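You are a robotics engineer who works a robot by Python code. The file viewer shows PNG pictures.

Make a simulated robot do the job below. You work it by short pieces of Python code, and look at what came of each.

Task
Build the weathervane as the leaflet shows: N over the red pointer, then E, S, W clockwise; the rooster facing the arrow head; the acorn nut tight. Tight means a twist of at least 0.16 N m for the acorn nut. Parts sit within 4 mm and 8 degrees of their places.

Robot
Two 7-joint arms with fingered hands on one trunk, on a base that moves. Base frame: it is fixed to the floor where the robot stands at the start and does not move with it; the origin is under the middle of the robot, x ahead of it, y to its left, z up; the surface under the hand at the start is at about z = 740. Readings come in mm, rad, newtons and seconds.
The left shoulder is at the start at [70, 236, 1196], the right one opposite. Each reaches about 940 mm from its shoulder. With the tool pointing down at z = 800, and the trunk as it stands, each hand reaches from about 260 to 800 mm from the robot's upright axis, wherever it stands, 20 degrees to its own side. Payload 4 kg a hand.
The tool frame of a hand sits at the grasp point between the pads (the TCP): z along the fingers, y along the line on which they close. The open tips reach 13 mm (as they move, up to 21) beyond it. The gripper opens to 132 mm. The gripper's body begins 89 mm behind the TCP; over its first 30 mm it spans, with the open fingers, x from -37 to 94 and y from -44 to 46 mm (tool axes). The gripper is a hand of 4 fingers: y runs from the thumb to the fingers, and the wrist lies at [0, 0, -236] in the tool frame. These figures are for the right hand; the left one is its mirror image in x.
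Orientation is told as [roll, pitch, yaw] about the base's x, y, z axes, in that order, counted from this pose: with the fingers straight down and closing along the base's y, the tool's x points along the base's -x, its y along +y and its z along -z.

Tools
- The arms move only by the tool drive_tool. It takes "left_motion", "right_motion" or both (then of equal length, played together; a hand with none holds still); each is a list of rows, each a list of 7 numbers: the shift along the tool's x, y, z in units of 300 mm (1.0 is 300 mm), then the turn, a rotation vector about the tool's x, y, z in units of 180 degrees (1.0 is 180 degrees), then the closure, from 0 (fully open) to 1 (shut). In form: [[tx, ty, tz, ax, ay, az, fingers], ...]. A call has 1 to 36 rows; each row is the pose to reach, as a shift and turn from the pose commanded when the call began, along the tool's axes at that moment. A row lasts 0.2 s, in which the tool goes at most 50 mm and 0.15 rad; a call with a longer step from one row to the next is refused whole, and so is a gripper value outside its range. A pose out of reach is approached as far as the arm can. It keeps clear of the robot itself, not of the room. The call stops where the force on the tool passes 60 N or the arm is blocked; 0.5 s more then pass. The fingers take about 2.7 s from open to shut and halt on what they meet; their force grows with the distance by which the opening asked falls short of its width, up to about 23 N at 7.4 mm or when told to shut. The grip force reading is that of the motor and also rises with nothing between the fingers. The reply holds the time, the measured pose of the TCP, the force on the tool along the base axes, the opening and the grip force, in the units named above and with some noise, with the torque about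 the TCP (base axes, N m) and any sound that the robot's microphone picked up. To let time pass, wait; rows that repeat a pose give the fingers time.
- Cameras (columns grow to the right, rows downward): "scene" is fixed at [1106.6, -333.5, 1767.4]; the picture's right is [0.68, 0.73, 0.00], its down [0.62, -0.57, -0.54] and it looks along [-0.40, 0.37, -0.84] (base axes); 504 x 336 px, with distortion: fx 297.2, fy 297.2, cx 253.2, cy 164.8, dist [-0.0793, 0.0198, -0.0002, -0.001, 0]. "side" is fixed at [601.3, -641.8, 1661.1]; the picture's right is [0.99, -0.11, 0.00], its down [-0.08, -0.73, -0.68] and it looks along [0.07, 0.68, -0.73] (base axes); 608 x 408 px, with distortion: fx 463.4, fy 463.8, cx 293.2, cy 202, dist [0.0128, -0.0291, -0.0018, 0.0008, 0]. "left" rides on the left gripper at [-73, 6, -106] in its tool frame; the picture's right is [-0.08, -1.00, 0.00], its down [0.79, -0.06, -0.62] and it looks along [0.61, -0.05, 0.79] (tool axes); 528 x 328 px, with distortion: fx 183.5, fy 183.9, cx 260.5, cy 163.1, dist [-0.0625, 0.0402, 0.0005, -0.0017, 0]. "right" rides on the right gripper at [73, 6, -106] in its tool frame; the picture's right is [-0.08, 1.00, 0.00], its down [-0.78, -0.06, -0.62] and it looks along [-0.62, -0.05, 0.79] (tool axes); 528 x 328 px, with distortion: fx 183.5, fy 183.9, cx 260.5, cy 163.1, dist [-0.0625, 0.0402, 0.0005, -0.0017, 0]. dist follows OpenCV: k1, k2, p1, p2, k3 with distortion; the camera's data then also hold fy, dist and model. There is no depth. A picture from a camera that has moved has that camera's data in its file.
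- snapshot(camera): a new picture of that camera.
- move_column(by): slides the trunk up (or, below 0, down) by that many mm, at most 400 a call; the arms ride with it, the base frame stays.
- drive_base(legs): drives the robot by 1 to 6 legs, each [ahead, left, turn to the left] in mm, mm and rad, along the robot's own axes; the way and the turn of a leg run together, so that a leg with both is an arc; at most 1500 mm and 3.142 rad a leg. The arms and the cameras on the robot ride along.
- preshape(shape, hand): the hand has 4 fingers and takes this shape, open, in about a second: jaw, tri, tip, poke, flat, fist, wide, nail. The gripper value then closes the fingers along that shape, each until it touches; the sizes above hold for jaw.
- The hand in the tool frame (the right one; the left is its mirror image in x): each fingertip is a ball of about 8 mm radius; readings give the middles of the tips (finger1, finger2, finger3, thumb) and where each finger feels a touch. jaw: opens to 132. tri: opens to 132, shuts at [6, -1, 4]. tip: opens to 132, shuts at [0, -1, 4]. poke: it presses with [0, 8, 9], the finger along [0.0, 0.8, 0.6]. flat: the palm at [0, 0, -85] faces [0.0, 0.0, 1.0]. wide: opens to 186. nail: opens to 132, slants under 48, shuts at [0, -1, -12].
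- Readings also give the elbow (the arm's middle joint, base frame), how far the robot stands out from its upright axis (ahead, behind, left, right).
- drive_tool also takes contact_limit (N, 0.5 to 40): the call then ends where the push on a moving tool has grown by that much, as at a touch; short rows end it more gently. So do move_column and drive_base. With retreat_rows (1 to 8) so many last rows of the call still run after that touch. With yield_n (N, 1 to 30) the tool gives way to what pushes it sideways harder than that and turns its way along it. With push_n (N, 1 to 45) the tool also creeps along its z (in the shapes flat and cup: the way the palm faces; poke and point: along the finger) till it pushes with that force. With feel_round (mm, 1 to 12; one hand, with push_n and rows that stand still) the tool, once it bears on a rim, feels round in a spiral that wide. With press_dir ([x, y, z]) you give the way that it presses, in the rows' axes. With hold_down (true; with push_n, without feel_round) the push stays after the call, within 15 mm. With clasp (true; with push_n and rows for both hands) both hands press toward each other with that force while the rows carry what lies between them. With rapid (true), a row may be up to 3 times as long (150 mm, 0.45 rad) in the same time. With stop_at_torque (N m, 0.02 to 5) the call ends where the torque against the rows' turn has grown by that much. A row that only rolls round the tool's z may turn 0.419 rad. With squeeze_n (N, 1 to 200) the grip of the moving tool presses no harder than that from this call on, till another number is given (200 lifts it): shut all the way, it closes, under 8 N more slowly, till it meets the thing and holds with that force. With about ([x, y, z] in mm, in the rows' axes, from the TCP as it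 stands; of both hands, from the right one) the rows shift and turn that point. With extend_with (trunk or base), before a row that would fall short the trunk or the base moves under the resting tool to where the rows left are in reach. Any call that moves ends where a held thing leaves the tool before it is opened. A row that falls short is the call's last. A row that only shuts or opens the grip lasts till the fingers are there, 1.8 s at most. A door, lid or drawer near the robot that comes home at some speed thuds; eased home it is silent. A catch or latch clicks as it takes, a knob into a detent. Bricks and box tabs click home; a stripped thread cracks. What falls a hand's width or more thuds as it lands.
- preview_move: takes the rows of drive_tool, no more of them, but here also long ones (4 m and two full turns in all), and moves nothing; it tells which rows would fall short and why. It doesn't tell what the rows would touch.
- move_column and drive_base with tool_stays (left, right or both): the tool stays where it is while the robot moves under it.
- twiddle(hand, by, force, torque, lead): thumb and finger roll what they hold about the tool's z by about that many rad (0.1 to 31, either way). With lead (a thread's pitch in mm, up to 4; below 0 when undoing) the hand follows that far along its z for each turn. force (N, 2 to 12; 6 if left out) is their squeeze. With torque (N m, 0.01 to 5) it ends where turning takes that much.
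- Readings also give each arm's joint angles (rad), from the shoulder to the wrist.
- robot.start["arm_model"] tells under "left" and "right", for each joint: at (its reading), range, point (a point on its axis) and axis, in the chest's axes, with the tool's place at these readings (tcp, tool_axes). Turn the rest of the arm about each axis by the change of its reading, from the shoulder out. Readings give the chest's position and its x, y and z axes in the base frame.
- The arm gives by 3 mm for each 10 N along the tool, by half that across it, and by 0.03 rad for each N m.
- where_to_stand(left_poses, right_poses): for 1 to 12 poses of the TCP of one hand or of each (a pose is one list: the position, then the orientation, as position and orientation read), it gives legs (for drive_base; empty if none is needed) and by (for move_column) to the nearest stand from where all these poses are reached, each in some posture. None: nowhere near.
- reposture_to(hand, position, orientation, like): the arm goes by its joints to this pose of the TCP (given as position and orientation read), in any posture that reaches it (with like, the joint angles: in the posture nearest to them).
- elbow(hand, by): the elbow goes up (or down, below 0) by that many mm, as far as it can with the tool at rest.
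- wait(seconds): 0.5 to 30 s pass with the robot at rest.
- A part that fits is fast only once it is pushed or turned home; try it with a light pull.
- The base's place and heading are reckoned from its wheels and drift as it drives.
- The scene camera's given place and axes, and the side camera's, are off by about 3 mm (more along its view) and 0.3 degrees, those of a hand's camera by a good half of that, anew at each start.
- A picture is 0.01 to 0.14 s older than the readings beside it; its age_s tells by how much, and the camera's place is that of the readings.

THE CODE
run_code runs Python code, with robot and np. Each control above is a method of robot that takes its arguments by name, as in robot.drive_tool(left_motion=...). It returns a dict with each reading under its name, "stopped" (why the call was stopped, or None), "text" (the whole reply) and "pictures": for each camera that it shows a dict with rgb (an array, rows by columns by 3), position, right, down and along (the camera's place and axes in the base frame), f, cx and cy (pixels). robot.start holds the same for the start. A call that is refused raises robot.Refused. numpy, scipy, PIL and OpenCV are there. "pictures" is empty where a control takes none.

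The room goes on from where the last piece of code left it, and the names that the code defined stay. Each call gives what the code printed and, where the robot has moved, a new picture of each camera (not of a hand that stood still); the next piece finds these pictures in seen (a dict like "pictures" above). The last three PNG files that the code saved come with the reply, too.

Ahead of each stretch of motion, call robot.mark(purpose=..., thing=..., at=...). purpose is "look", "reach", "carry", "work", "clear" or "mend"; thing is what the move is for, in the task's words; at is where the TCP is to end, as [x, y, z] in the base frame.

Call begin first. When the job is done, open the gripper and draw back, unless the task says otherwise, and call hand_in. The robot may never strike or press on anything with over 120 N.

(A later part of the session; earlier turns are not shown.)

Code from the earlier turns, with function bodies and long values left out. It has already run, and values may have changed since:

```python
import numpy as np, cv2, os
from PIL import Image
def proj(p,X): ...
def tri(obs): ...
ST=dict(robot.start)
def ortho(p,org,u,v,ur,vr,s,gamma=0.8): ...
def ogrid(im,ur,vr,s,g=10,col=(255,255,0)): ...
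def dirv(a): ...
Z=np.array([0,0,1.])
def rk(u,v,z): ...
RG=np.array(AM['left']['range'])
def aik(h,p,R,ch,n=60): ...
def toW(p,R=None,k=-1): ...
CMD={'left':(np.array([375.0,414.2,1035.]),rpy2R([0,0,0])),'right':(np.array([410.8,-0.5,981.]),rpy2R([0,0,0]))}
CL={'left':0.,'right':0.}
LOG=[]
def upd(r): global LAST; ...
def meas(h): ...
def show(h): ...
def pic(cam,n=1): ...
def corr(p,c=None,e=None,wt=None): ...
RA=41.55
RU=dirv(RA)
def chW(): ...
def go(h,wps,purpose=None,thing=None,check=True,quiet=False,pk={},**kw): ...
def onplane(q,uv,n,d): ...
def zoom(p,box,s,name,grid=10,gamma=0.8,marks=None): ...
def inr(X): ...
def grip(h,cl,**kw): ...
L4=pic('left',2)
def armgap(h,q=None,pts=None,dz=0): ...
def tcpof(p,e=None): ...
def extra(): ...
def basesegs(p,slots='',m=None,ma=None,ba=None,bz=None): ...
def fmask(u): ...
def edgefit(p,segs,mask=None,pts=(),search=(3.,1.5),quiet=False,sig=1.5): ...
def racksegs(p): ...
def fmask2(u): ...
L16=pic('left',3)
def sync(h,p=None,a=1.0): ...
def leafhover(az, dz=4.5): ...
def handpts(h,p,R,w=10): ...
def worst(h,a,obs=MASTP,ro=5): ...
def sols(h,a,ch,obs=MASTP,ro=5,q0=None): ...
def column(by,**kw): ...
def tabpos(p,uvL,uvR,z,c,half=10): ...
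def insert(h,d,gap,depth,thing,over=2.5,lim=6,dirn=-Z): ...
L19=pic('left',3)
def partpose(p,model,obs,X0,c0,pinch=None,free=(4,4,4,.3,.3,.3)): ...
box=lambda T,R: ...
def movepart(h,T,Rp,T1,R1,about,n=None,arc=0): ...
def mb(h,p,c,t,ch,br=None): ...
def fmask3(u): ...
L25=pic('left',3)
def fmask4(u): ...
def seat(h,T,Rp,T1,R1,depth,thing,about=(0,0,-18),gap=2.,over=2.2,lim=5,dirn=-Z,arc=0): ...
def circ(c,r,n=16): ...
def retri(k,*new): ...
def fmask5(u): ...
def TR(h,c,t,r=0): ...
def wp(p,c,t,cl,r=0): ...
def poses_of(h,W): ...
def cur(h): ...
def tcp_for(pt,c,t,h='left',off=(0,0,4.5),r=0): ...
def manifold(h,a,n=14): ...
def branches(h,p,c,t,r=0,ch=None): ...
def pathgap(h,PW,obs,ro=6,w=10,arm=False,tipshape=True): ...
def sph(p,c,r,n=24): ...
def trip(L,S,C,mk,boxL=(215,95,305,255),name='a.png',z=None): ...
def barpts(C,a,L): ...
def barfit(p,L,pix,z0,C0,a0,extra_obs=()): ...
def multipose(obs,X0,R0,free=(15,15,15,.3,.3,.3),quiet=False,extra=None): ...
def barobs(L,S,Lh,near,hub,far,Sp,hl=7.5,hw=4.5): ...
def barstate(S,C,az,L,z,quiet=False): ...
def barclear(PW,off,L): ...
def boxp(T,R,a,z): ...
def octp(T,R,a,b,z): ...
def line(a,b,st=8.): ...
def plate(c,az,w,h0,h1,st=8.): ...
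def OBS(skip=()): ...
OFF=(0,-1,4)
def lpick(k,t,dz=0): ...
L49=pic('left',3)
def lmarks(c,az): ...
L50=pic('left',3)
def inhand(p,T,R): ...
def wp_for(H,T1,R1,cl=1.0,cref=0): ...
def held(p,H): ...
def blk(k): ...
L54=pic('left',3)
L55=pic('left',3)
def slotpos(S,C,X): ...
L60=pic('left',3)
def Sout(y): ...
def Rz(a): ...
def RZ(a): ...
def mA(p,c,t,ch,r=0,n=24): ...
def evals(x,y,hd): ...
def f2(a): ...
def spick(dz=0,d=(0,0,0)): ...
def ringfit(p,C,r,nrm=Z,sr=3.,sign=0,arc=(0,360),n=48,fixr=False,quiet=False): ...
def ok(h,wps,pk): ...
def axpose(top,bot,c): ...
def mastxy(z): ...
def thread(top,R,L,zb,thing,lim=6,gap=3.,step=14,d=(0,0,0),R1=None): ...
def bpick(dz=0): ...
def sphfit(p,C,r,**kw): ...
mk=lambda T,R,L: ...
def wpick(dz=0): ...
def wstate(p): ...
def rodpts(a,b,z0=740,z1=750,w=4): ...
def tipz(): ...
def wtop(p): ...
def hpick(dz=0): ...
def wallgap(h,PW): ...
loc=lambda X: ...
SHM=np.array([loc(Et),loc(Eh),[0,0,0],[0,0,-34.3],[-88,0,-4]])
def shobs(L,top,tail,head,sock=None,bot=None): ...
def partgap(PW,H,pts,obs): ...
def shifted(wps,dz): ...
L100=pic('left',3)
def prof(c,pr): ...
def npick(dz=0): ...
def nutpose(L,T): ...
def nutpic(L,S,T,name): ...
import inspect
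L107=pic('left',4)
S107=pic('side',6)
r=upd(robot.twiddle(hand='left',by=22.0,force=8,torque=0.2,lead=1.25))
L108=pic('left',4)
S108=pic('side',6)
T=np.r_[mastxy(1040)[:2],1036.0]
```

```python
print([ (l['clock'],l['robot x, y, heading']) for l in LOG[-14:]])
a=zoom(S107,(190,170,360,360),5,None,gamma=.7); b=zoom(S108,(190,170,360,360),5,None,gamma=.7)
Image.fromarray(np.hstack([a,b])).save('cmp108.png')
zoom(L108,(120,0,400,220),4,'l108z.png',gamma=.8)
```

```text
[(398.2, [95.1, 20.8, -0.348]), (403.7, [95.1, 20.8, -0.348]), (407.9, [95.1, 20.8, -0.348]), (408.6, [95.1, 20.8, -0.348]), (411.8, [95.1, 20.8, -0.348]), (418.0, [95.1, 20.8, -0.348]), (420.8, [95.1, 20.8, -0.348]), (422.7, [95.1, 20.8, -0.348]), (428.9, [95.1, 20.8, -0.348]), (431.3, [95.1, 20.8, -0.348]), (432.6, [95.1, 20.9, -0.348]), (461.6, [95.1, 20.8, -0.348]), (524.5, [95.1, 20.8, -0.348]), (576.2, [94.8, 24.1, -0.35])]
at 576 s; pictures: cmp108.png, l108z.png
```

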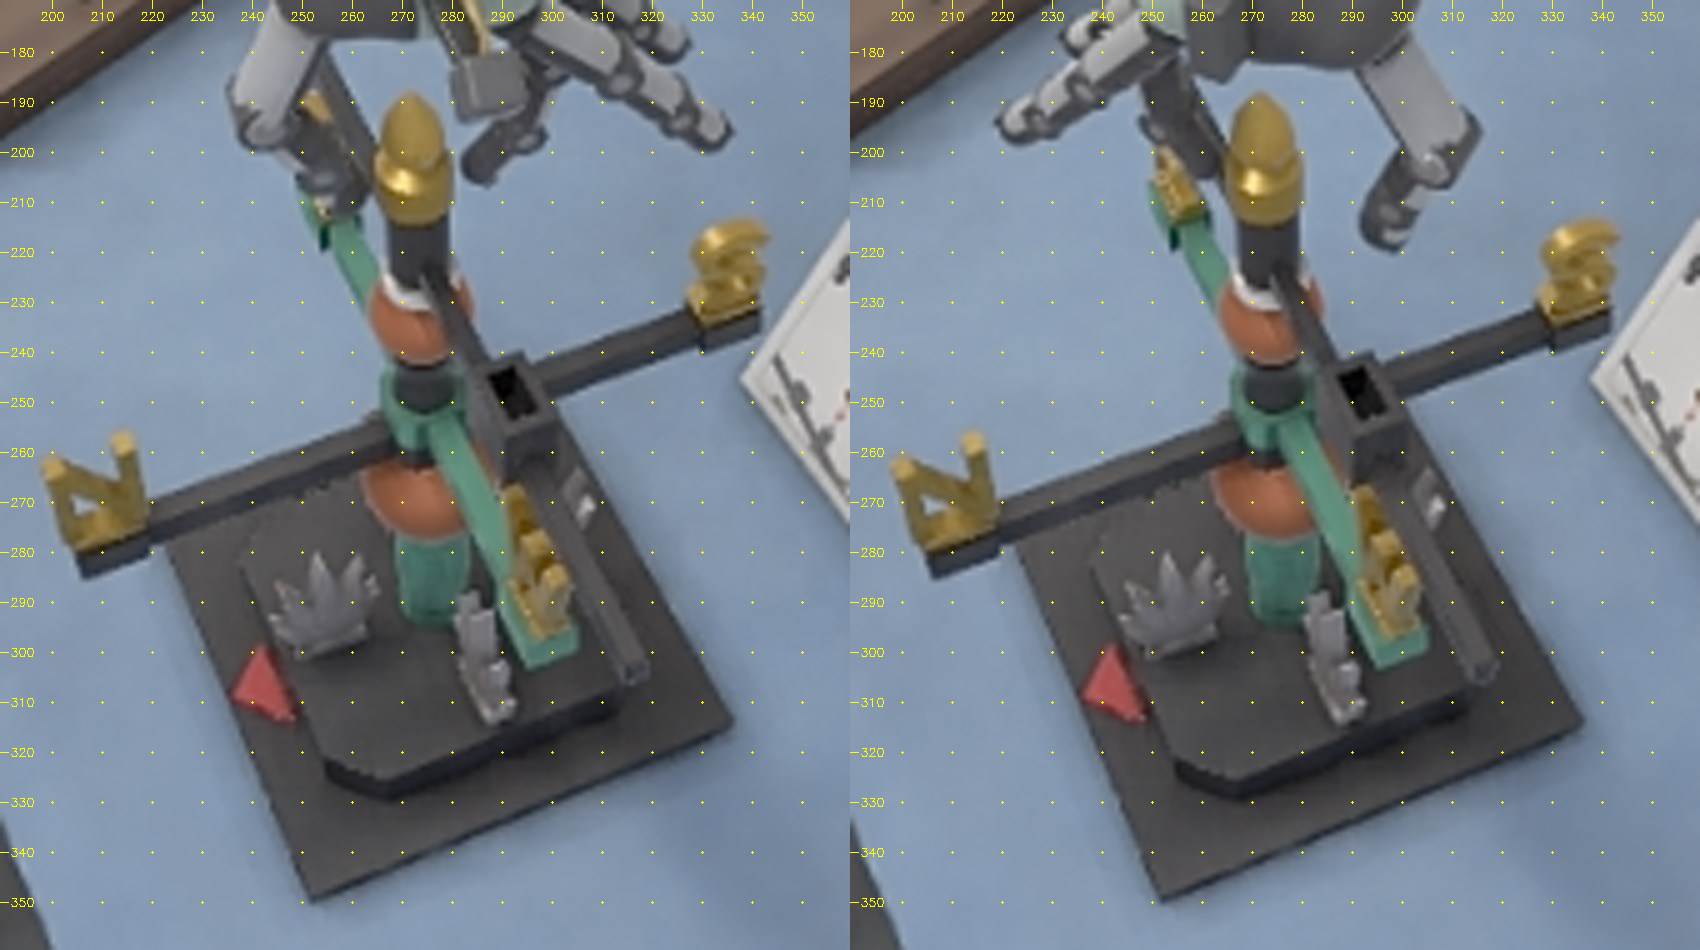

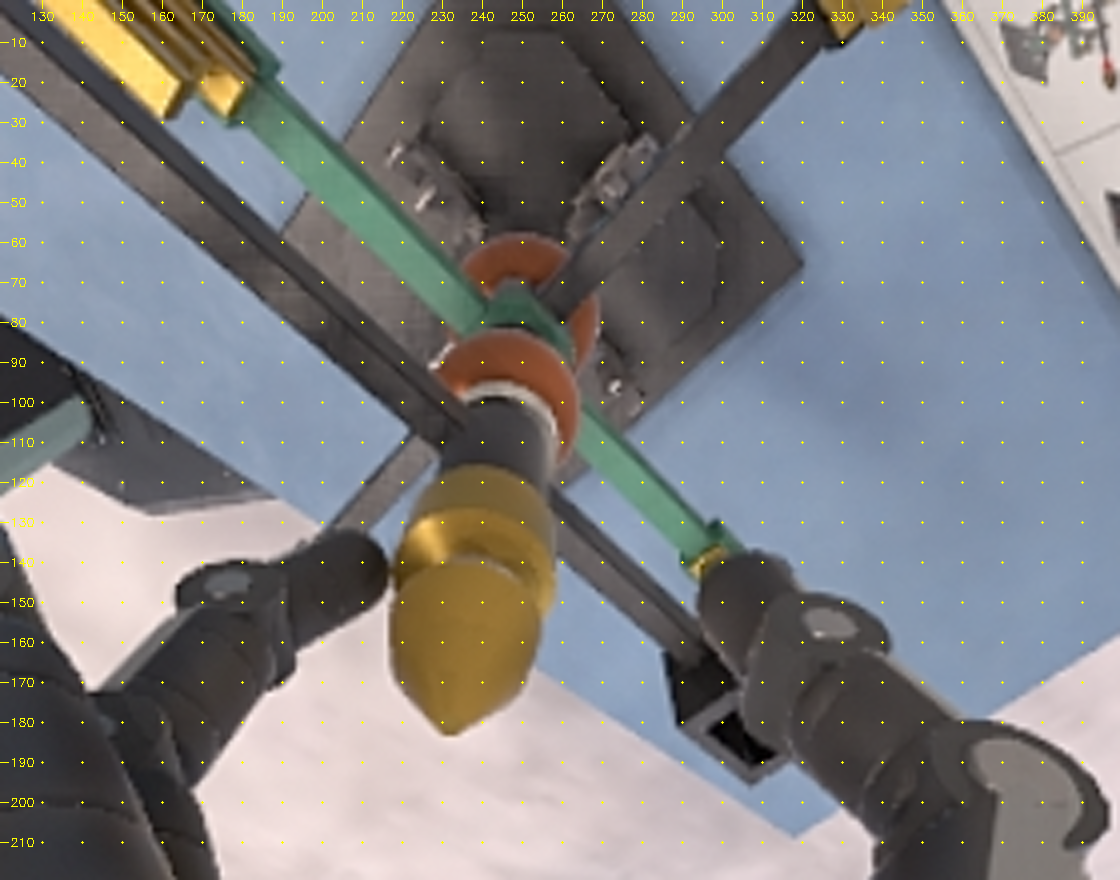

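```python
CL['left']=1-54.5/132
edgefit(L108,basesegs(L108,''),fmask)
print(tcpof(L108)[0].round(1), toW(*meas('left'))[0].round(1))
NC=np.r_[mastxy(1048)[:2],1048.0]
p1=tcp_for(NC,58.4,0,off=(0,-1,4))
print(p1)
go('left',[wp(p1,58.4,0,0.70)],'work','acorn nut',pk=dict(v=8,ease=2))
grip('left',1.0,squeeze_n=16)
extra()
```

```text
fit n 43 rms 0.14 e [0.2 0.2 0.6] [-0.7  0.4 -0. ]
[ 631.8  -94.3 1054.3] [ 633.1  -93.7 1053.3]
[ 620.96119713  -83.71253918 1052.        ]
left t=577.5 p [ 619.5  -84.3 1052.2] c,t 58.3 -0.1 F [0.3, 0.1, -0.6] T [0.01, 0.03, -0.01] w 39.7 g 0.1 stop: None
left t=579.2 p [ 620.7  -84.6 1051.2] c,t 58.3 -0.0 F [2.1, -2.3, -0.7] T [-0.01, 0.02, -0.05] w 23.5 g 16.4 stop: None
{'left_fingertips': [[-23.0, 89.6, -2.4], [-0.4, 18.9, 4.1], [22.6, 92.7, -4.9], [-0.4, -20.6, 2.5]], 'left_touch': [None, [-0.9, 15.0, 4.5], None, [-0.5, -14.1, 2.7]]} {}
    ['left_mean force: [0.58, -0.59, 0.13]']
at 579 s; pictures: scene, left, side
```

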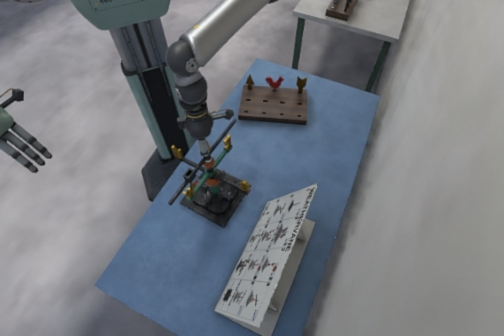

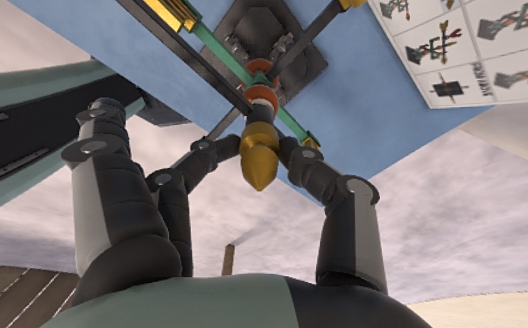

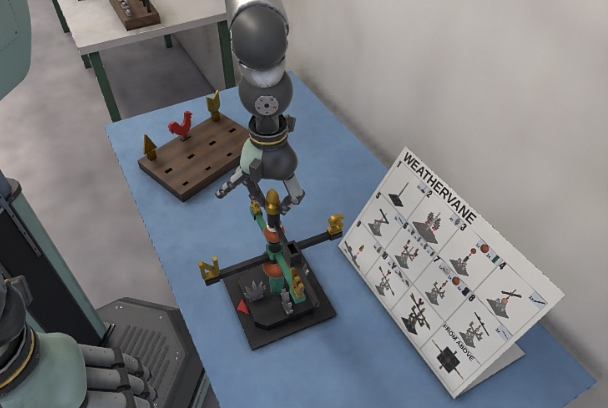

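```python
def turnz(a,n,tq):
    rows=[[0,0,0,0,0,a*(i+1)/n/np.pi,1.0] for i in range(n)]
    y0=ST['left_orientation'][2]
    r=upd(robot.drive_tool(left_motion=rows,stop_at_torque=tq,about=[0,-1,4]))
    pm,Rm=meas('left'); CMD['left']=(pm,Rm)
    print('turned',round(y0-ST['left_orientation'][2],3)); show('left'); extra()
    return r
robot.mark(purpose='work',thing='acorn nut',at=[float(a) for a in meas('left')[0]])
r=turnz(0.45,30,0.2)
```

```text
turned 0.28
left t=585.6 p [ 620.9  -84.5 1051.2] c,t 42.2 0.0 F [0.6, -1.2, -0.1] T [-0.02, 0.03, 0.19] w 22.8 g 15.9 stop: stopped in row 20 (left hand): the torque grew by the amount asked; the commanded pose is now the measured one
    ['stopped in row 20 (left hand): the torque grew by the amount asked; the commanded pose is now the measured one']
at 586 s; pictures: scene, left, side
```

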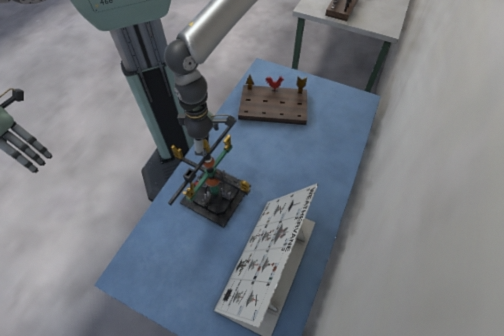

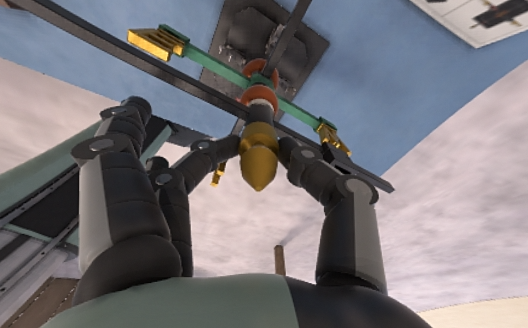

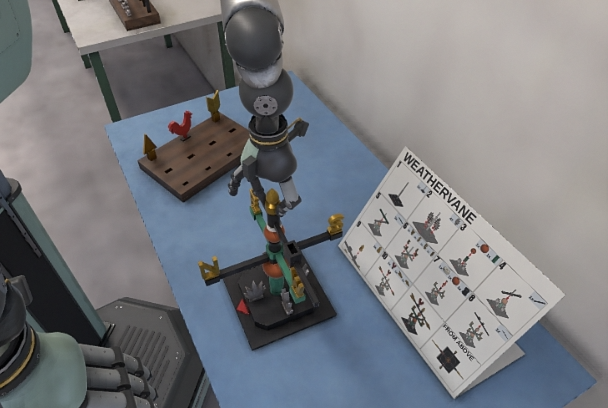

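```python
ts=[]
for i in range(8):
    q=robot.snapshot(camera='left')
    if 'left_torque' in q: ts.append(q['left_torque'])
print(q.keys()); print(ts, np.mean(ts,0) if ts else None)
print([ (l['clock'],l['left_torque']) for l in LOG[-12:]])
```

```text
dict_keys(['stopped', 'text', 'taken', 'pictures'])
[] None
[(418.0, [-0.01, 0.01, 0.02]), (420.8, [-0.01, -0.01, -0.01]), (422.7, [0.01, -0.02, 0.0]), (428.9, [0.01, 0.0, 0.01]), (431.3, [0.03, 0.0, -0.03]), (432.6, [0.02, 0.04, -0.03]), (461.6, [0.02, 0.01, -0.01]), (524.5, [0.03, 0.01, -0.02]), (576.2, [-0.02, 0.0, 0.05]), (577.5, [0.01, 0.03, -0.01]), (579.2, [-0.01, 0.02, -0.05]), (585.6, [-0.02, 0.03, 0.19])]
at 586 s; pictures: none, as the robot has not moved
```

```python
r=turnz(0.10,8,0.09)
```

```text
turned 0.098
left t=587.5 p [ 620.9  -84.6 1051.2] c,t 36.6 0.1 F [0.3, -0.1, 1.1] T [-0.02, 0.0, 0.24] w 22.8 g 16.3 stop: None
    []
at 587 s; pictures: scene, left, side
```

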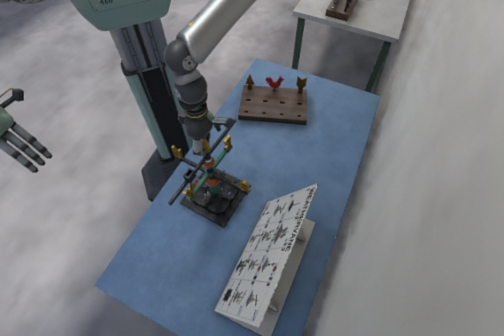

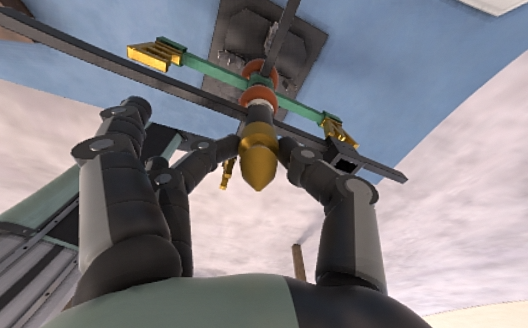

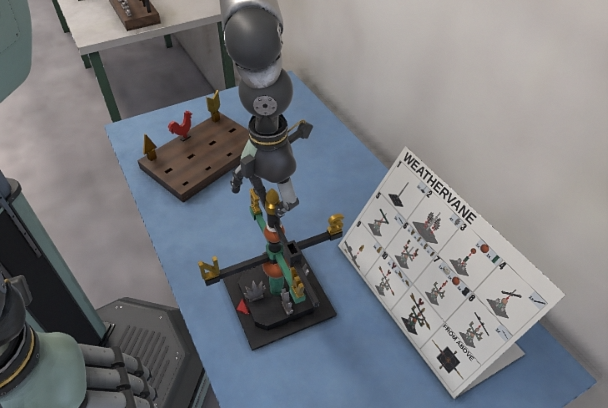

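```python
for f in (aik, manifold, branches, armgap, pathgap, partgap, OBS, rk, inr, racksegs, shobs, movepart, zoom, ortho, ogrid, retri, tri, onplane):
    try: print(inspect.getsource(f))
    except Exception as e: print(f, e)
print(SHM); print(rk(34,173,50),rk(154,173,42),rk(274,173,50))
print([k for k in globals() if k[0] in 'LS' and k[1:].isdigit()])
```

```text
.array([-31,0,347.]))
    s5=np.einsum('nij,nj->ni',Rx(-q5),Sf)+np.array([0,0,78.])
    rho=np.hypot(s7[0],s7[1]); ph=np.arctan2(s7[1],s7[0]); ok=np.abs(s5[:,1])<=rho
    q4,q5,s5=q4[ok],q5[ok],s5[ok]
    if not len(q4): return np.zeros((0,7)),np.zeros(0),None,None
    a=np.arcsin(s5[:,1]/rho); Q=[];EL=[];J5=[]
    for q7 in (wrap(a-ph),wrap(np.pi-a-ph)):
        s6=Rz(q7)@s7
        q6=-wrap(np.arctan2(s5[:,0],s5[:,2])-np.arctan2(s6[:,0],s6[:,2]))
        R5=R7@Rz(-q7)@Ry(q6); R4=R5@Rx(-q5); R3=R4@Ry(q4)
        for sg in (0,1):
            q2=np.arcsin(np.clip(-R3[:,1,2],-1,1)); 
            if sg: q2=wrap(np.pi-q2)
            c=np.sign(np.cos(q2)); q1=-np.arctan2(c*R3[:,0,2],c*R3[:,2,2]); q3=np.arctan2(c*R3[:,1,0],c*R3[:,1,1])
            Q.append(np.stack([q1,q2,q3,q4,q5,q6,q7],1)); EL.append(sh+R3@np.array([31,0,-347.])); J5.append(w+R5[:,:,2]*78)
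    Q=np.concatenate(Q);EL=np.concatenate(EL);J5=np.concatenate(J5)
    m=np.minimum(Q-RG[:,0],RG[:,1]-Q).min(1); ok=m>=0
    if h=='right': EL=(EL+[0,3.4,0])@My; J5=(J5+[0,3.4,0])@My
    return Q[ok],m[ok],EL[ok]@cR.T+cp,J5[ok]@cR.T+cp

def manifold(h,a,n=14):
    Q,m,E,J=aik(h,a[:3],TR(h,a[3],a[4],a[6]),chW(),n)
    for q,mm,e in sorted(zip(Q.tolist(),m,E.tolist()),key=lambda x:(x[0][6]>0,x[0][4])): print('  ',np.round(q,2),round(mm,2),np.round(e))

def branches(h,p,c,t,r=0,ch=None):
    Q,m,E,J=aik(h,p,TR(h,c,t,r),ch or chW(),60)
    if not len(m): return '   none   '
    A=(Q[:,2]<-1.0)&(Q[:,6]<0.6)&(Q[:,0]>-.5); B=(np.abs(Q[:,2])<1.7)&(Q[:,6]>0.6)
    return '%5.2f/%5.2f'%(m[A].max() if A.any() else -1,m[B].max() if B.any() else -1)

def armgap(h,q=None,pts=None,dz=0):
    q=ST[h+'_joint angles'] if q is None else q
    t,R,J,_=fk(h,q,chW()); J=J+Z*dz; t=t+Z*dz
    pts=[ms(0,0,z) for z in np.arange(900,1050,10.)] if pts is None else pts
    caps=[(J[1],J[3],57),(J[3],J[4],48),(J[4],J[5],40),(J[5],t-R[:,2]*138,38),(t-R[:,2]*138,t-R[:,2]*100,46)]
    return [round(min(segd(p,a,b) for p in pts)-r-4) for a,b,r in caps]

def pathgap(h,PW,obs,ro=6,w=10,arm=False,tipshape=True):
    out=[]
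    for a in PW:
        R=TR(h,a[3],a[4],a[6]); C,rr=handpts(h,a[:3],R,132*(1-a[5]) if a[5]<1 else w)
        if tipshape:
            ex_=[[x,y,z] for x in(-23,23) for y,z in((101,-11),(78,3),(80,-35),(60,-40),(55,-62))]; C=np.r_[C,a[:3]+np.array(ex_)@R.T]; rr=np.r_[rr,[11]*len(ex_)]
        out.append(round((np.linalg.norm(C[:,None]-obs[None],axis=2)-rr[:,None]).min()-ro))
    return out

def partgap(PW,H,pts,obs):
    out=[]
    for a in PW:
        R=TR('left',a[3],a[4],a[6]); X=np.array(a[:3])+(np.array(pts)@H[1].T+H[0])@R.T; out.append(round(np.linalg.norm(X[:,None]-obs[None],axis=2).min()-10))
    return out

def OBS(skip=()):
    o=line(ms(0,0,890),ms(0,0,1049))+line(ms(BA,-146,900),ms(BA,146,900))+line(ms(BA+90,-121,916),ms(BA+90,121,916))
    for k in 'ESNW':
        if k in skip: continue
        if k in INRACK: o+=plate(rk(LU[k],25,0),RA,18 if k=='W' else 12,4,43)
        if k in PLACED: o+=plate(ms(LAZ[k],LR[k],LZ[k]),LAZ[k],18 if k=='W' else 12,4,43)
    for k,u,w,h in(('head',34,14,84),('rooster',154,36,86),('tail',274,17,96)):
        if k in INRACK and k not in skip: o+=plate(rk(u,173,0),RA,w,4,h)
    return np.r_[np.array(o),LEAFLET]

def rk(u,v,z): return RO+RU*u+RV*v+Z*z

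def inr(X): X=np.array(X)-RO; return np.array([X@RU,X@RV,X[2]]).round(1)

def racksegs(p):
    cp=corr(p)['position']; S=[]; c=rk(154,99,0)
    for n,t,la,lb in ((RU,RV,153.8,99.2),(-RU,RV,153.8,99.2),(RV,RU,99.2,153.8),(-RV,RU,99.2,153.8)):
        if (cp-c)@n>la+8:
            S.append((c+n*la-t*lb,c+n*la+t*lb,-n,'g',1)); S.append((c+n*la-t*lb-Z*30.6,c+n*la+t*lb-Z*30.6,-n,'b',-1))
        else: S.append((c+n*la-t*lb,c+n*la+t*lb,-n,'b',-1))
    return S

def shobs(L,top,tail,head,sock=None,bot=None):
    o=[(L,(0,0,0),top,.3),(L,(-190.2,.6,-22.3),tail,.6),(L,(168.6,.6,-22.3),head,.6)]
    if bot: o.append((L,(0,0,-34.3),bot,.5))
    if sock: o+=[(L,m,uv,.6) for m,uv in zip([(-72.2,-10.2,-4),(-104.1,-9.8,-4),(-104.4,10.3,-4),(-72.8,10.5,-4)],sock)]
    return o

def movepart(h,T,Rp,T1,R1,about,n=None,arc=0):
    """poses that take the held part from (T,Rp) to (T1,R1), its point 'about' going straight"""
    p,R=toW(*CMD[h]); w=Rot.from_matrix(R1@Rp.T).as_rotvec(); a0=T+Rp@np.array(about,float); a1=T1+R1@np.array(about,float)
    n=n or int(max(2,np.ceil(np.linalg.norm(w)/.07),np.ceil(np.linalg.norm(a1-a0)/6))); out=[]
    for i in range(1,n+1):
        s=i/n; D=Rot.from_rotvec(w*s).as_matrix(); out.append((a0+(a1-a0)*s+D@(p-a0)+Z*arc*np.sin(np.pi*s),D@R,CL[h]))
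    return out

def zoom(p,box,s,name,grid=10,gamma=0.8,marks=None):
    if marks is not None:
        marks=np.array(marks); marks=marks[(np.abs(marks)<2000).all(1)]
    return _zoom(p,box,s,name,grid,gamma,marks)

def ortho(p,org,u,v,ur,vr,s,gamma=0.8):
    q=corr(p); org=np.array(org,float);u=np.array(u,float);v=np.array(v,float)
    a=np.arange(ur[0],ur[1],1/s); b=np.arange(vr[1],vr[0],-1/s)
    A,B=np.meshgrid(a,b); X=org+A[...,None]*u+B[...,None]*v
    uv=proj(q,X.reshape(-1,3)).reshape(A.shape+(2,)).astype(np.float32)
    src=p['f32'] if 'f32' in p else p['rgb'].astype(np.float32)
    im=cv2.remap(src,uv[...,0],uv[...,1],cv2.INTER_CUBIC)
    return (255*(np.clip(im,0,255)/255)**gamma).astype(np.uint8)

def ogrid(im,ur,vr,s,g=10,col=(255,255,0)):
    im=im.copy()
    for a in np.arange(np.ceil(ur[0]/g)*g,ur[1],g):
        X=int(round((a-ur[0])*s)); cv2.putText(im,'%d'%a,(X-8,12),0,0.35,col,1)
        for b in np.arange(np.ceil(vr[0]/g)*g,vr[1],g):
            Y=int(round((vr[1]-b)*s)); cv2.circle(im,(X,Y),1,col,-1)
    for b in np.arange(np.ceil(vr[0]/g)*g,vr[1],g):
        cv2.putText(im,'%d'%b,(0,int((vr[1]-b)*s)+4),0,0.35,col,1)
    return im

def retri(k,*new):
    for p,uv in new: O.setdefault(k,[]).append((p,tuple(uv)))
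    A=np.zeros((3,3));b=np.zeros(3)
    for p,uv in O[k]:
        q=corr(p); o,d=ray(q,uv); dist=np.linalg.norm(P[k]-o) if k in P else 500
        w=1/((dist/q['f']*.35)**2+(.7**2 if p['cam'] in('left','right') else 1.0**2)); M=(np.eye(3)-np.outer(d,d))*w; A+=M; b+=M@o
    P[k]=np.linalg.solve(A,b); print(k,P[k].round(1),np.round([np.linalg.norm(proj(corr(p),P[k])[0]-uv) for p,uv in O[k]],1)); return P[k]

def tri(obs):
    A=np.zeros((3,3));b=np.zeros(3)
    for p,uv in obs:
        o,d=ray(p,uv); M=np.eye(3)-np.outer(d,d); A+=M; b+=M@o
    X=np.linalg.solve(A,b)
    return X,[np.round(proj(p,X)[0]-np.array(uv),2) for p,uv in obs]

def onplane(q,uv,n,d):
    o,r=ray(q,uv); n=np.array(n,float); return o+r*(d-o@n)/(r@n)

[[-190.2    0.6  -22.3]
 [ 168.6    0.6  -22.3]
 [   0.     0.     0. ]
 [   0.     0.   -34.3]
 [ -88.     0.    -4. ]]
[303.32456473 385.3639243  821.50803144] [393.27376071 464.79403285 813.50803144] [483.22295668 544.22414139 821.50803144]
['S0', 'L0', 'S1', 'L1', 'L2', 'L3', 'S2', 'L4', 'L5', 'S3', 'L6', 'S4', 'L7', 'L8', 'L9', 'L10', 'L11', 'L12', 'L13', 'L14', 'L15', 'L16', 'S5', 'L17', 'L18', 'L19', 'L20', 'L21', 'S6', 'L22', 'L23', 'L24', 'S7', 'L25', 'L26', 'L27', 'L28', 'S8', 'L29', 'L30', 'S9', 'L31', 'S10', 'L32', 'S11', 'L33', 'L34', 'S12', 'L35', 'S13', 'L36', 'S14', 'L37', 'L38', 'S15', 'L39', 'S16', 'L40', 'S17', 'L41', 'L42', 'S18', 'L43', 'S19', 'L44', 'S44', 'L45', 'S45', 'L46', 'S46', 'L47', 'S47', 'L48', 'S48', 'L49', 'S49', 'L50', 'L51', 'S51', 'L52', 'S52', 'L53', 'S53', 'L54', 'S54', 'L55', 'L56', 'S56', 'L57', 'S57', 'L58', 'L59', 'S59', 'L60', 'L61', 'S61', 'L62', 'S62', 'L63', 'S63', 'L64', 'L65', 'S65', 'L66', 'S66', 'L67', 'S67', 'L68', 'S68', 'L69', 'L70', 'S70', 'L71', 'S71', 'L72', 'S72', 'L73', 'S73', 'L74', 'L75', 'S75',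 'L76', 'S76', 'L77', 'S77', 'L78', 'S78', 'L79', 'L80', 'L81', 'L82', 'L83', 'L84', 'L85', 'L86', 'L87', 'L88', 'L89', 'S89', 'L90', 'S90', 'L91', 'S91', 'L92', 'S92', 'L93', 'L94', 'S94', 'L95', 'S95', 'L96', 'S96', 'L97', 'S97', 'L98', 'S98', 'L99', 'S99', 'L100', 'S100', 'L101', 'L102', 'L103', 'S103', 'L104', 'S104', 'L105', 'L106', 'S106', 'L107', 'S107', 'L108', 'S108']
at 587 s; pictures: none, as the robot has not moved
```

```python
def bestviews(X,n=6):
    out=[]
    for k,v in list(globals().items()):
        if k[0]=='L' and k[1:].isdigit() and isinstance(v,dict) and 'rgb' in v:
            q=corr(v); d=X-q['position']; 
            if d@q['along']<0.45*np.linalg.norm(d): continue
            uv=proj(q,X)[0]
            if 15<uv[0]<513 and 15<uv[1]<313: out.append((round(np.linalg.norm(d)),k,uv.round().tolist(),inr(q['position']).round().tolist(),'e' in v))
    return sorted(out)[:n]
for nm,X in (('head',rk(34,173,45)),('rooster',rk(154,173,45)),('tail',rk(274,173,45))):
    print(nm); [print('  ',o) for o in bestviews(X,9)]
```

```text
head
   (144, 'L26', [367.0, 173.0], [-57.0, 94.0, 123.0], False)
   (150, 'L25', [364.0, 161.0], [-56.0, 93.0, 134.0], True)
   (188, 'L55', [21.0, 134.0], [83.0, 23.0, 148.0], True)
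   (199, 'L20', [178.0, 214.0], [203.0, 105.0, 125.0], False)
   (206, 'L19', [176.0, 203.0], [203.0, 100.0, 136.0], True)
   (217, 'L54', [89.0, 120.0], [86.0, 22.0, 192.0], True)
   (231, 'L64', [92.0, 216.0], [186.0, 24.0, 136.0], True)
   (252, 'L63', [123.0, 181.0], [184.0, 23.0, 182.0], True)
   (272, 'L17', [195.0, 240.0], [284.0, 104.0, 128.0], False)
rooster
   (116, 'L20', [113.0, 99.0], [203.0, 105.0, 125.0], False)
   (127, 'L19', [115.0, 88.0], [203.0, 100.0, 136.0], True)
   (168, 'L17', [166.0, 189.0], [284.0, 104.0, 128.0], False)
   (172, 'L16', [171.0, 185.0], [285.0, 106.0, 133.0], True)
   (205, 'L63', [49.0, 53.0], [184.0, 23.0, 182.0], True)
   (209, 'L60', [64.0, 185.0], [266.0, 22.0, 136.0], True)
   (231, 'L59', [108.0, 152.0], [265.0, 24.0, 182.0], True)
   (236, 'L4', [186.0, 230.0], [365.0, 103.0, 124.0], True)
   (239, 'L26', [314.0, 237.0], [-57.0, 94.0, 123.0], False)
tail
   (139, 'L4', [143.0, 158.0], [365.0, 103.0, 124.0], True)
   (191, 'L50', [37.0, 134.0], [336.0, 24.0, 148.0], True)
   (197, 'L102', [420.0, 290.0], [420.0, 297.0, 91.0], True)
   (197, 'L3', [180.0, 97.0], [366.0, 102.0, 204.0], True)
   (198, 'L101', [418.0, 291.0], [422.0, 296.0, 90.0], True)
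   (216, 'L100', [379.0, 226.0], [422.0, 292.0, 147.0], True)
   (219, 'L49', [94.0, 115.0], [337.0, 23.0, 192.0], True)
   (349, 'L26', [293.0, 263.0], [-57.0, 94.0, 123.0], False)
   (351, 'L25', [294.0, 256.0], [-56.0, 93.0, 134.0], True)
at 587 s; pictures: none, as the robot has not moved
```

```python
def rview(p,u0,du=45,zr=(-10,110),s=5,v=173):
    im=ortho(p,rk(0,v,0),RU,Z,(u0-du,u0+du),zr,s); return ogrid(im,(u0-du,u0+du),zr,s)
Image.fromarray(np.hstack([rview(p,34) for p in (L25,L55,L54,L19)])).save('hd_o.png')
Image.fromarray(np.hstack([rview(p,154,55) for p in (L19,L16,L60)])).save('ro_o.png')
Image.fromarray(np.hstack([rview(p,274) for p in (L4,L50,L49,L100)])).save('tl_o.png')
```

```text
at 587 s; pictures: hd_o.png, ro_o.png, tl_o.png
```

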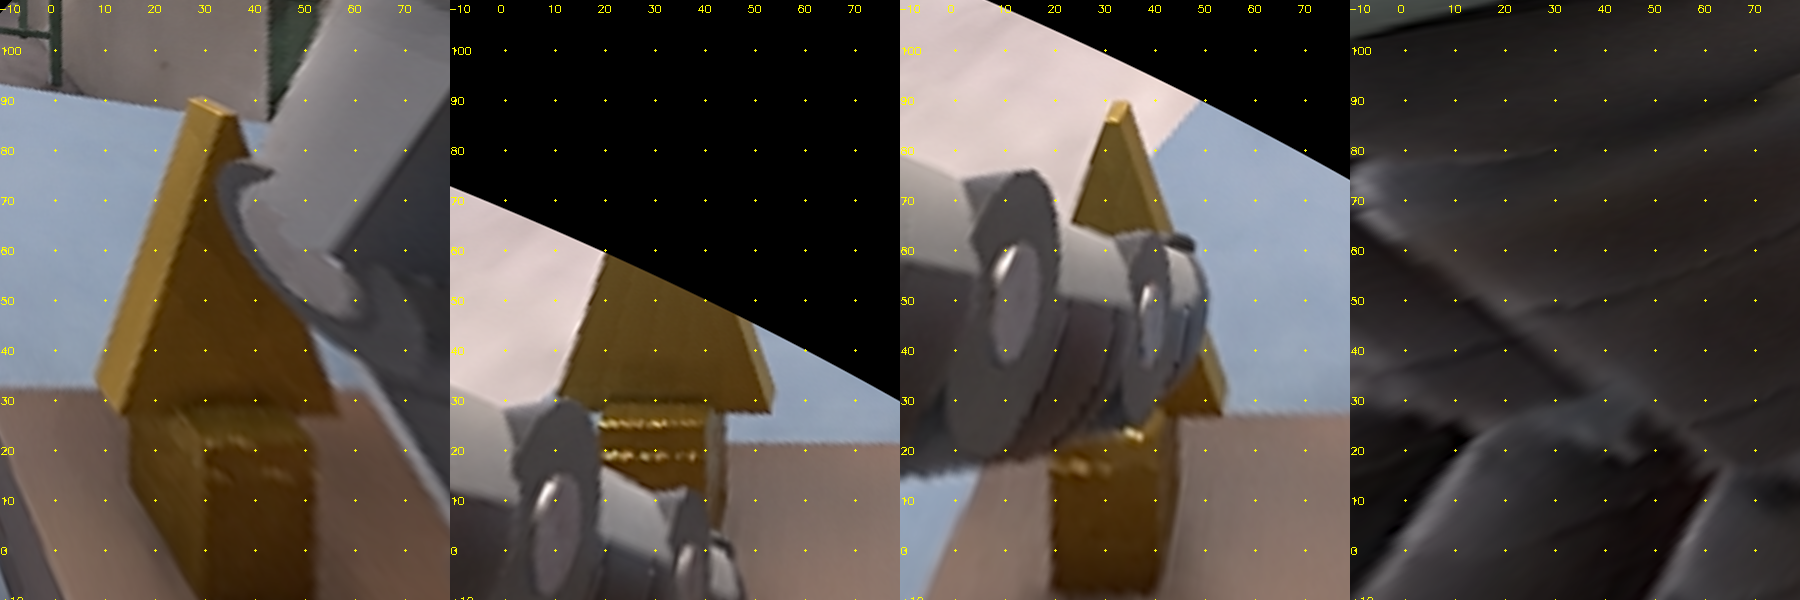

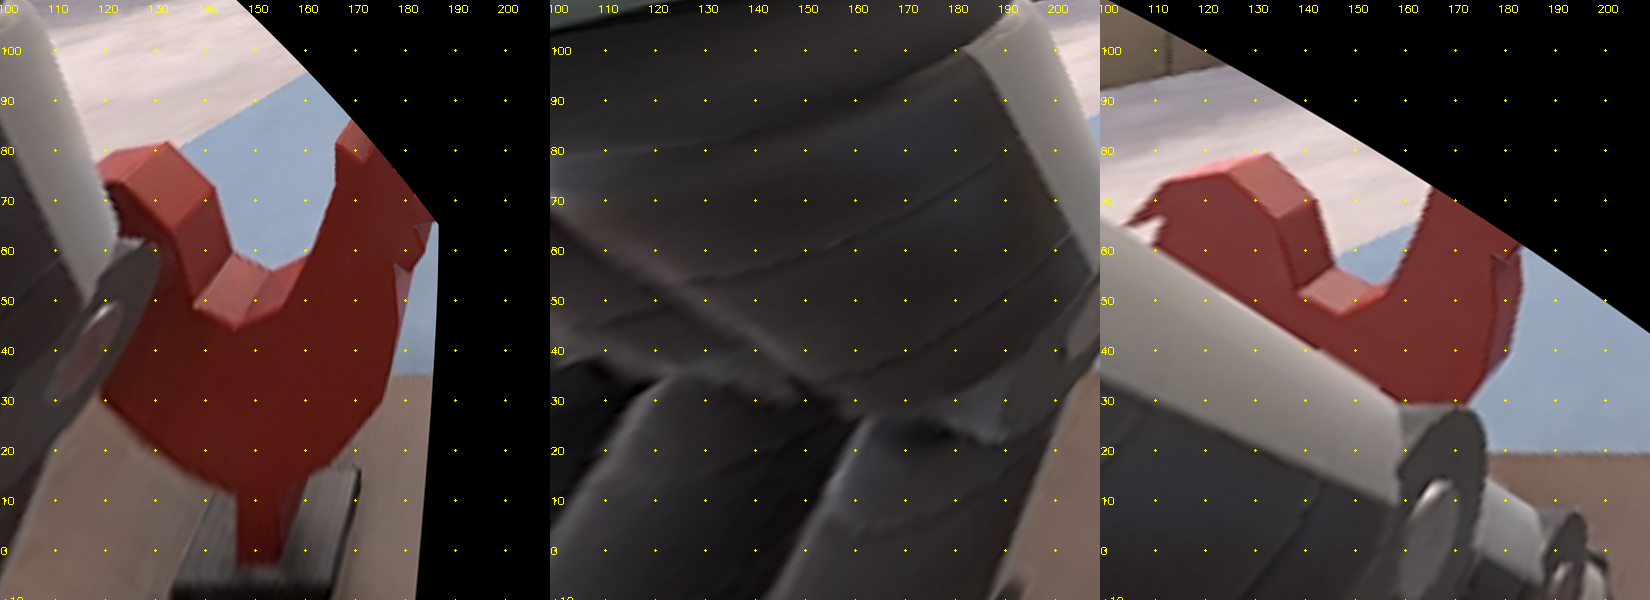

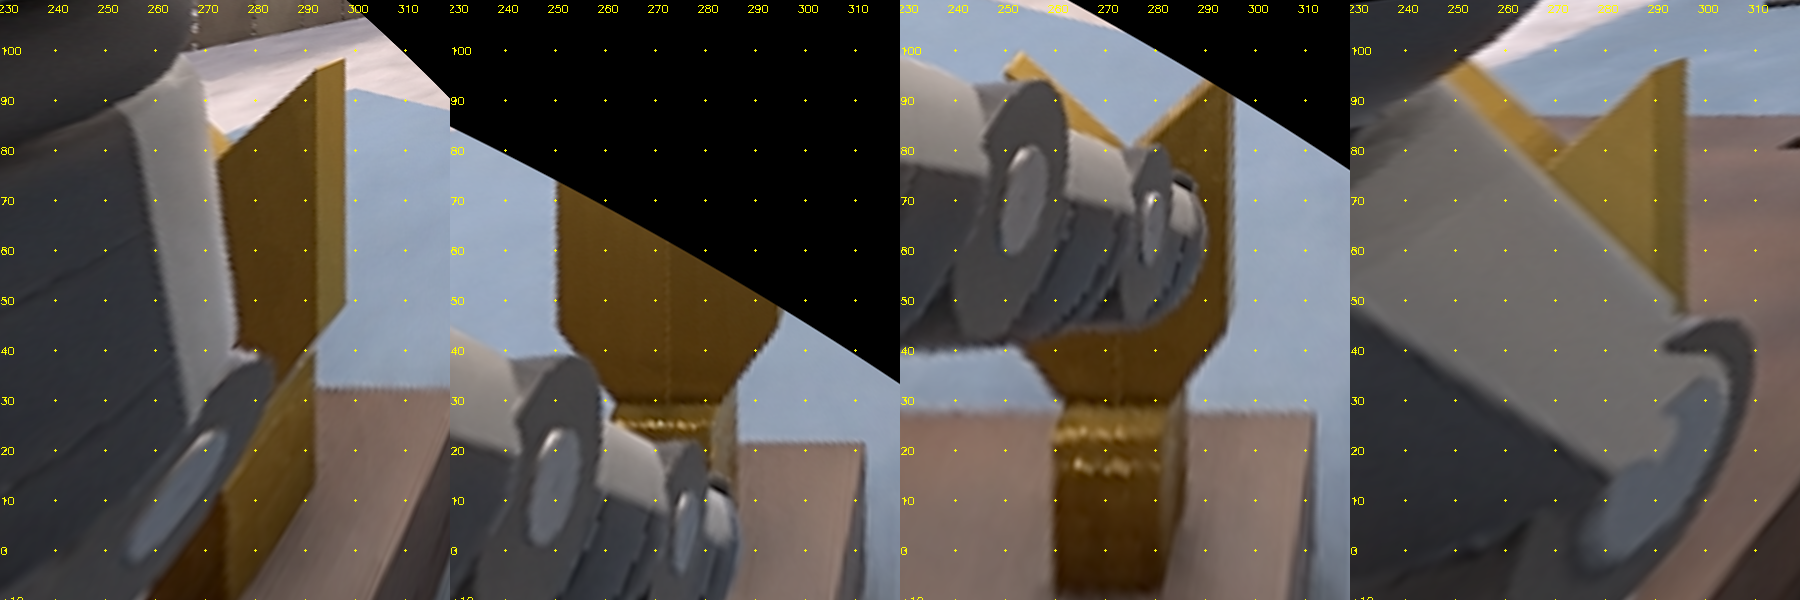

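```python
print(RG)
E_=dirv(108)
def best(p,c,t,r=0,ch=None):
    Q,m,E,J=aik('left',p,TR('left',c,t,r),ch or chW(),72)
    if not len(m): return 'none'
    A=(Q[:,0]>-.5)&(Q[:,2]<0)
    if not A.any(): return 'other'
    i=np.where(A)[0][m[A].argmax()]; return '%.2f %s el %s'%(m[i],Q[i].round(2),E[i].round())
for t in (45,55,65,75,85,90):
    for rr in (170,230):
        pt=mastxy(1007)+E_*rr
        print('fit',t,rr,best(tcp_for(pt,-72,t,off=OFF),-72,t))
for c in (RA,RA-180):
    for t in (0,-10,-20,-30,-40):
        print('pick',round(c),t,best(tcp_for(rk(34,173,30),c,t,off=OFF),c,t))
```

```text
[[-1.15192  2.96706]
 [-0.40143  2.56563]
 [-2.56563  2.56563]
 [ 0.03491  2.51327]
 [-1.46608  1.46608]
 [-2.00713  2.00713]
 [-3.00197  3.00197]]
fit 45 170 0.31 [-0.29  0.99 -0.02  2.2  -0.89 -0.24  2.45] el [ 312.  502. 1224.]
fit 45 230 0.27 [ 1.36  1.61 -2.12  2.25 -0.23 -0.03  2.54] el [ 364.  545. 1397.]
fit 55 170 0.36 [-0.46  1.05 -0.02  2.16 -0.6  -0.05  2.31] el [ 292.  520. 1246.]
fit 55 230 0.34 [-0.48  1.64 -0.51  2.17  0.14  0.14  2.48] el [ 381.  538. 1411.]
fit 65 170 0.43 [ 1.01  1.42 -2.04  2.08  0.31  0.17  2.47] el [ 409.  519. 1362.]
fit 65 230 0.44 [ 0.55  1.56 -1.63  2.07  0.31  0.31  2.42] el [ 371.  541. 1383.]
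fit 75 170 0.55 [ 0.59  1.36 -1.7   1.97  0.47  0.35  2.44] el [ 400.  517. 1329.]
fit 75 230 0.56 [ 0.28  1.47 -1.45  1.95  0.52  0.49  2.43] el [ 374.  535. 1353.]
fit 85 170 0.66 [-0.19  1.2  -0.8   1.85  0.31  0.58  2.32] el [ 338.  519. 1267.]
fit 85 230 0.67 [-0.48  1.25 -0.56  1.83  0.35  0.71  2.34] el [ 314.  537. 1293.]
fit 90 170 0.73 [-0.29  1.09 -0.63  1.79  0.23  0.69  2.27] el [ 313.  511. 1238.]
fit 90 230 0.67 [-0.46  1.17 -0.55  1.77  0.35  0.81  2.33] el [ 302.  530. 1269.]
pick 41 0 0.44 [-0.02  1.5  -1.53  2.07 -0.02 -0.57 -2.07] el [ 354.  545. 1361.]
pick 41 -10 0.52 [ 0.42  1.53 -1.89  2.   -0.19 -0.3  -1.99] el [ 363.  543. 1372.]
pick 41 -20 0.63 [-0.04  1.52 -1.34  1.88 -0.35 -0.04 -1.99] el [ 359.  544. 1369.]
pick 41 -30 0.78 [-0.34  1.46 -0.93  1.73 -0.56  0.2  -2.06] el [ 350.  544. 1349.]
pick 41 -40 0.87 [ 0.35  1.4  -1.64  1.56 -0.6   0.47 -2.08] el [ 378.  528. 1331.]
pick -139 0 0.44 [ 0.13  1.5  -1.68  2.07 -0.02 -0.57  1.08] el [ 357.  543. 1361.]
pick -139 -10 0.41 [ 0.13  1.43 -1.8   2.11  0.27 -0.82  0.92] el [ 355.  539. 1336.]
pick -139 -20 0.43 [ 0.07  1.28 -1.9   2.08  0.76 -1.01  0.58] el [ 346.  527. 1289.]
pick -139 -30 0.17 [-0.46  1.05 -1.38  1.98  1.3  -0.99 -0.08] el [ 256.  518. 1235.]
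pick -139 -40 0.29 [ 0.52  0.88 -2.27  1.96 -0.76 -1.71  2.31] el [ 418.  424. 1197.]
at 587 s; pictures: none, as the robot has not moved
```

```python
def best2(p,c,t,r=0,sel=lambda Q:Q[:,0]>-9):
    Q,m,E,J=aik('left',p,TR('left',c,t,r),chW(),72)
    if not len(m): return 'none'
    A=sel(Q)&(Q[:,0]>-.6)
    if not A.any(): return 'other'
    i=np.where(A)[0][m[A].argmax()]; return '%.2f %s el %s'%(m[i],Q[i].round(2),E[i].round())
for c0,ci in ((RA,108),(RA+180,288)):
    for t in (-30,-15,0,15,30):
        print('c',round(c0),'t',t,'pick',best2(tcp_for(rk(154,173,35),c0,t,off=OFF),c0,t))
        for sw in (0,-90,-180,90):
            pt=mastxy(1031)+dirv(288+sw)*88+Z*38
            print('      sw',sw,best2(tcp_for(pt,ci+sw,t,off=OFF),ci+sw,t))
```

```text
c 41 t -30 pick 0.78 [ 0.5   1.44 -1.67  1.39 -0.68  0.5  -2.16] el [ 385.  529. 1347.]
      sw 0 0.66 [ 1.61  0.53 -1.85  1.78 -0.81 -0.18  0.27] el [ 586.  255. 1419.]
      sw -90 0.50 [ 1.75  0.35 -2.05  1.56 -0.97  0.66 -1.2 ] el [ 584.  197. 1460.]
      sw -180 0.16 [ 1.92 -0.05 -2.41  1.44 -1.3   0.68 -2.83] el [ 540.   72. 1510.]
      sw 90 0.29 [ 1.92  0.1  -2.28  1.67 -1.18 -0.15  2.19] el [ 557.  118. 1514.]
c 41 t -15 pick 0.25 [ 1.05  0.4   2.3   1.57  1.22 -0.26 -1.02] el [ 535.  282. 1243.]
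      sw 0 0.54 [ 1.79  0.28 -2.03  1.58 -0.93  0.1   0.42] el [ 579.  173. 1475.]
      sw -90 0.48 [ 1.85  0.29 -2.08  1.73 -0.97  0.42 -1.03] el [ 576.  179. 1494.]
      sw -180 0.29 [ 1.96  0.23 -2.26  1.72 -1.18  0.41 -2.69] el [ 565.  164. 1526.]
      sw 90 0.34 [ 1.91  0.22 -2.23  1.58 -1.09  0.09  1.97] el [ 568.  159. 1511.]
c 41 t 0 pick 0.64 [ 0.41  1.6  -1.75  1.87 -0.23 -0.26 -2.02] el [ 358.  547. 1395.]
      sw 0 0.39 [ 1.85  0.01 -2.18  1.29 -1.05  0.43  0.4 ] el [ 551.   85. 1494.]
      sw -90 0.45 [ 1.94  0.17 -2.12  1.85 -1.01  0.22 -0.84] el [ 560.  140. 1524.]
      sw -180 0.34 [ 1.96  0.49 -2.19  1.95 -1.05  0.16 -2.66] el [ 571.  252. 1518.]
      sw 90 0.37 [ 1.85  0.28 -2.18  1.39 -1.09  0.35  1.77] el [ 576.  178. 1493.]
c 41 t 15 pick 0.54 [-0.52  1.55 -0.96  1.97  0.06 -0.65 -2.13] el [ 353.  547. 1377.]
      sw 0 0.05 [ 1.76 -0.35 -2.45  0.77 -1.3   0.84  0.12] el [ 492.  -17. 1452.]
      sw -90 0.37 [ 2.   -0.02 -2.16  1.92 -1.09  0.07 -0.63] el [ 532.   81. 1544.]
      sw -180 0.28 [ 2.01  0.69 -2.28  2.12 -0.81 -0.04 -2.72] el [ 556.  324. 1515.]
      sw 90 0.34 [ 1.8   0.25 -2.23  1.14 -1.09  0.71  1.58] el [ 578.  165. 1474.]
c 41 t 30 pick 0.47 [-0.35  1.39 -1.29  1.96  0.6  -0.94 -2.54] el [ 328.  544. 1325.]
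      sw 0 none
      sw -90 0.17 [ 1.97 -0.22 -2.15  1.91 -1.3  -0.06 -0.44] el [ 502.   21. 1528.]
      sw -180 0.08 [ 2.05  0.88 -2.46  2.23 -0.47 -0.19 -2.92] el [ 533.  386. 1502.]
      sw 90 0.11 [ 1.68  0.07 -2.46  0.7  -1.18  1.23  1.3 ] el [ 569.  108. 1429.]
c 221 t -30 pick 0.55 [-0.19  1.39 -1.46  1.96  0.6  -0.96  0.64] el [ 338.  542. 1325.]
      sw 0 none
      sw -90 0.17 [ 1.97 -0.22 -2.15  1.9  -1.3  -0.05  2.69] el [ 501.   20. 1528.]
      sw -180 0.31 [ 1.02  1.04 -1.15  2.2  -1.14 -0.33  0.04] el [ 501.  429. 1320.]
      sw 90 0.12 [ 1.68  0.07 -2.45  0.68 -1.22  1.23 -1.88] el [ 568.  107. 1427.]
c 221 t -15 pick 0.54 [-0.04  1.55 -1.45  1.97  0.06 -0.65  1.02] el [ 357.  546. 1377.]
      sw 0 0.05 [ 1.79 -0.36 -2.5   0.81 -1.22  0.88 -2.96] el [ 492.  -16. 1460.]
      sw -90 0.37 [ 2.   -0.03 -2.16  1.91 -1.09  0.07  2.5 ] el [ 531.   80. 1543.]
      sw -180 0.40 [ 1.76  0.8  -1.94  2.11 -1.05 -0.1   0.35] el [ 561.  349. 1453.]
      sw 90 0.34 [ 1.8   0.25 -2.23  1.15 -1.09  0.7  -1.56] el [ 578.  167. 1474.]
c 221 t 0 pick 0.64 [ 0.18  1.6  -1.53  1.87 -0.23 -0.27  1.13] el [ 360.  546. 1394.]
      sw 0 0.31 [ 1.89 -0.02 -2.25  1.31 -0.97  0.48 -2.7 ] el [ 545.   80. 1505.]
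      sw -90 0.45 [ 1.94  0.16 -2.12  1.84 -1.01  0.22  2.3 ] el [ 560.  138. 1524.]
      sw -180 0.38 [ 1.96  0.49 -2.19  1.95 -1.05  0.16  0.49] el [ 571.  251. 1518.]
      sw 90 0.37 [ 1.86  0.29 -2.18  1.4  -1.09  0.35 -1.37] el [ 576.  180. 1493.]
c 221 t 15 pick 0.59 [-0.57  1.55 -0.65  1.68 -0.47  0.12  1.09] el [ 361.  544. 1381.]
      sw 0 0.36 [ 1.9   0.22 -2.2   1.6  -0.76  0.18 -2.63] el [ 569.  158. 1508.]
      sw -90 0.48 [ 1.85  0.29 -2.08  1.72 -0.97  0.43  2.11] el [ 576.  177. 1494.]
      sw -180 0.29 [ 1.96  0.23 -2.26  1.73 -1.18  0.41  0.46] el [ 565.  164. 1526.]
      sw 90 0.34 [ 1.91  0.23 -2.23  1.58 -1.09  0.08 -1.17] el [ 569.  161. 1512.]
c 221 t 30 pick 0.78 [ 0.52  1.43 -1.69  1.39 -0.68  0.5   0.98] el [ 386.  529. 1346.]
      sw 0 0.30 [ 1.87  0.41 -2.23  1.8  -0.52 -0.07 -2.7 ] el [ 579.  223. 1493.]
      sw -90 0.50 [ 1.75  0.34 -2.05  1.56 -0.97  0.67  1.94] el [ 584.  195. 1459.]
      sw -180 0.16 [ 1.92 -0.05 -2.41  1.45 -1.3   0.68  0.32] el [ 540.   72. 1510.]
      sw 90 0.29 [ 1.92  0.1  -2.28  1.68 -1.18 -0.15 -0.95] el [ 558.  120. 1514.]
at 587 s; pictures: none, as the robot has not moved
```

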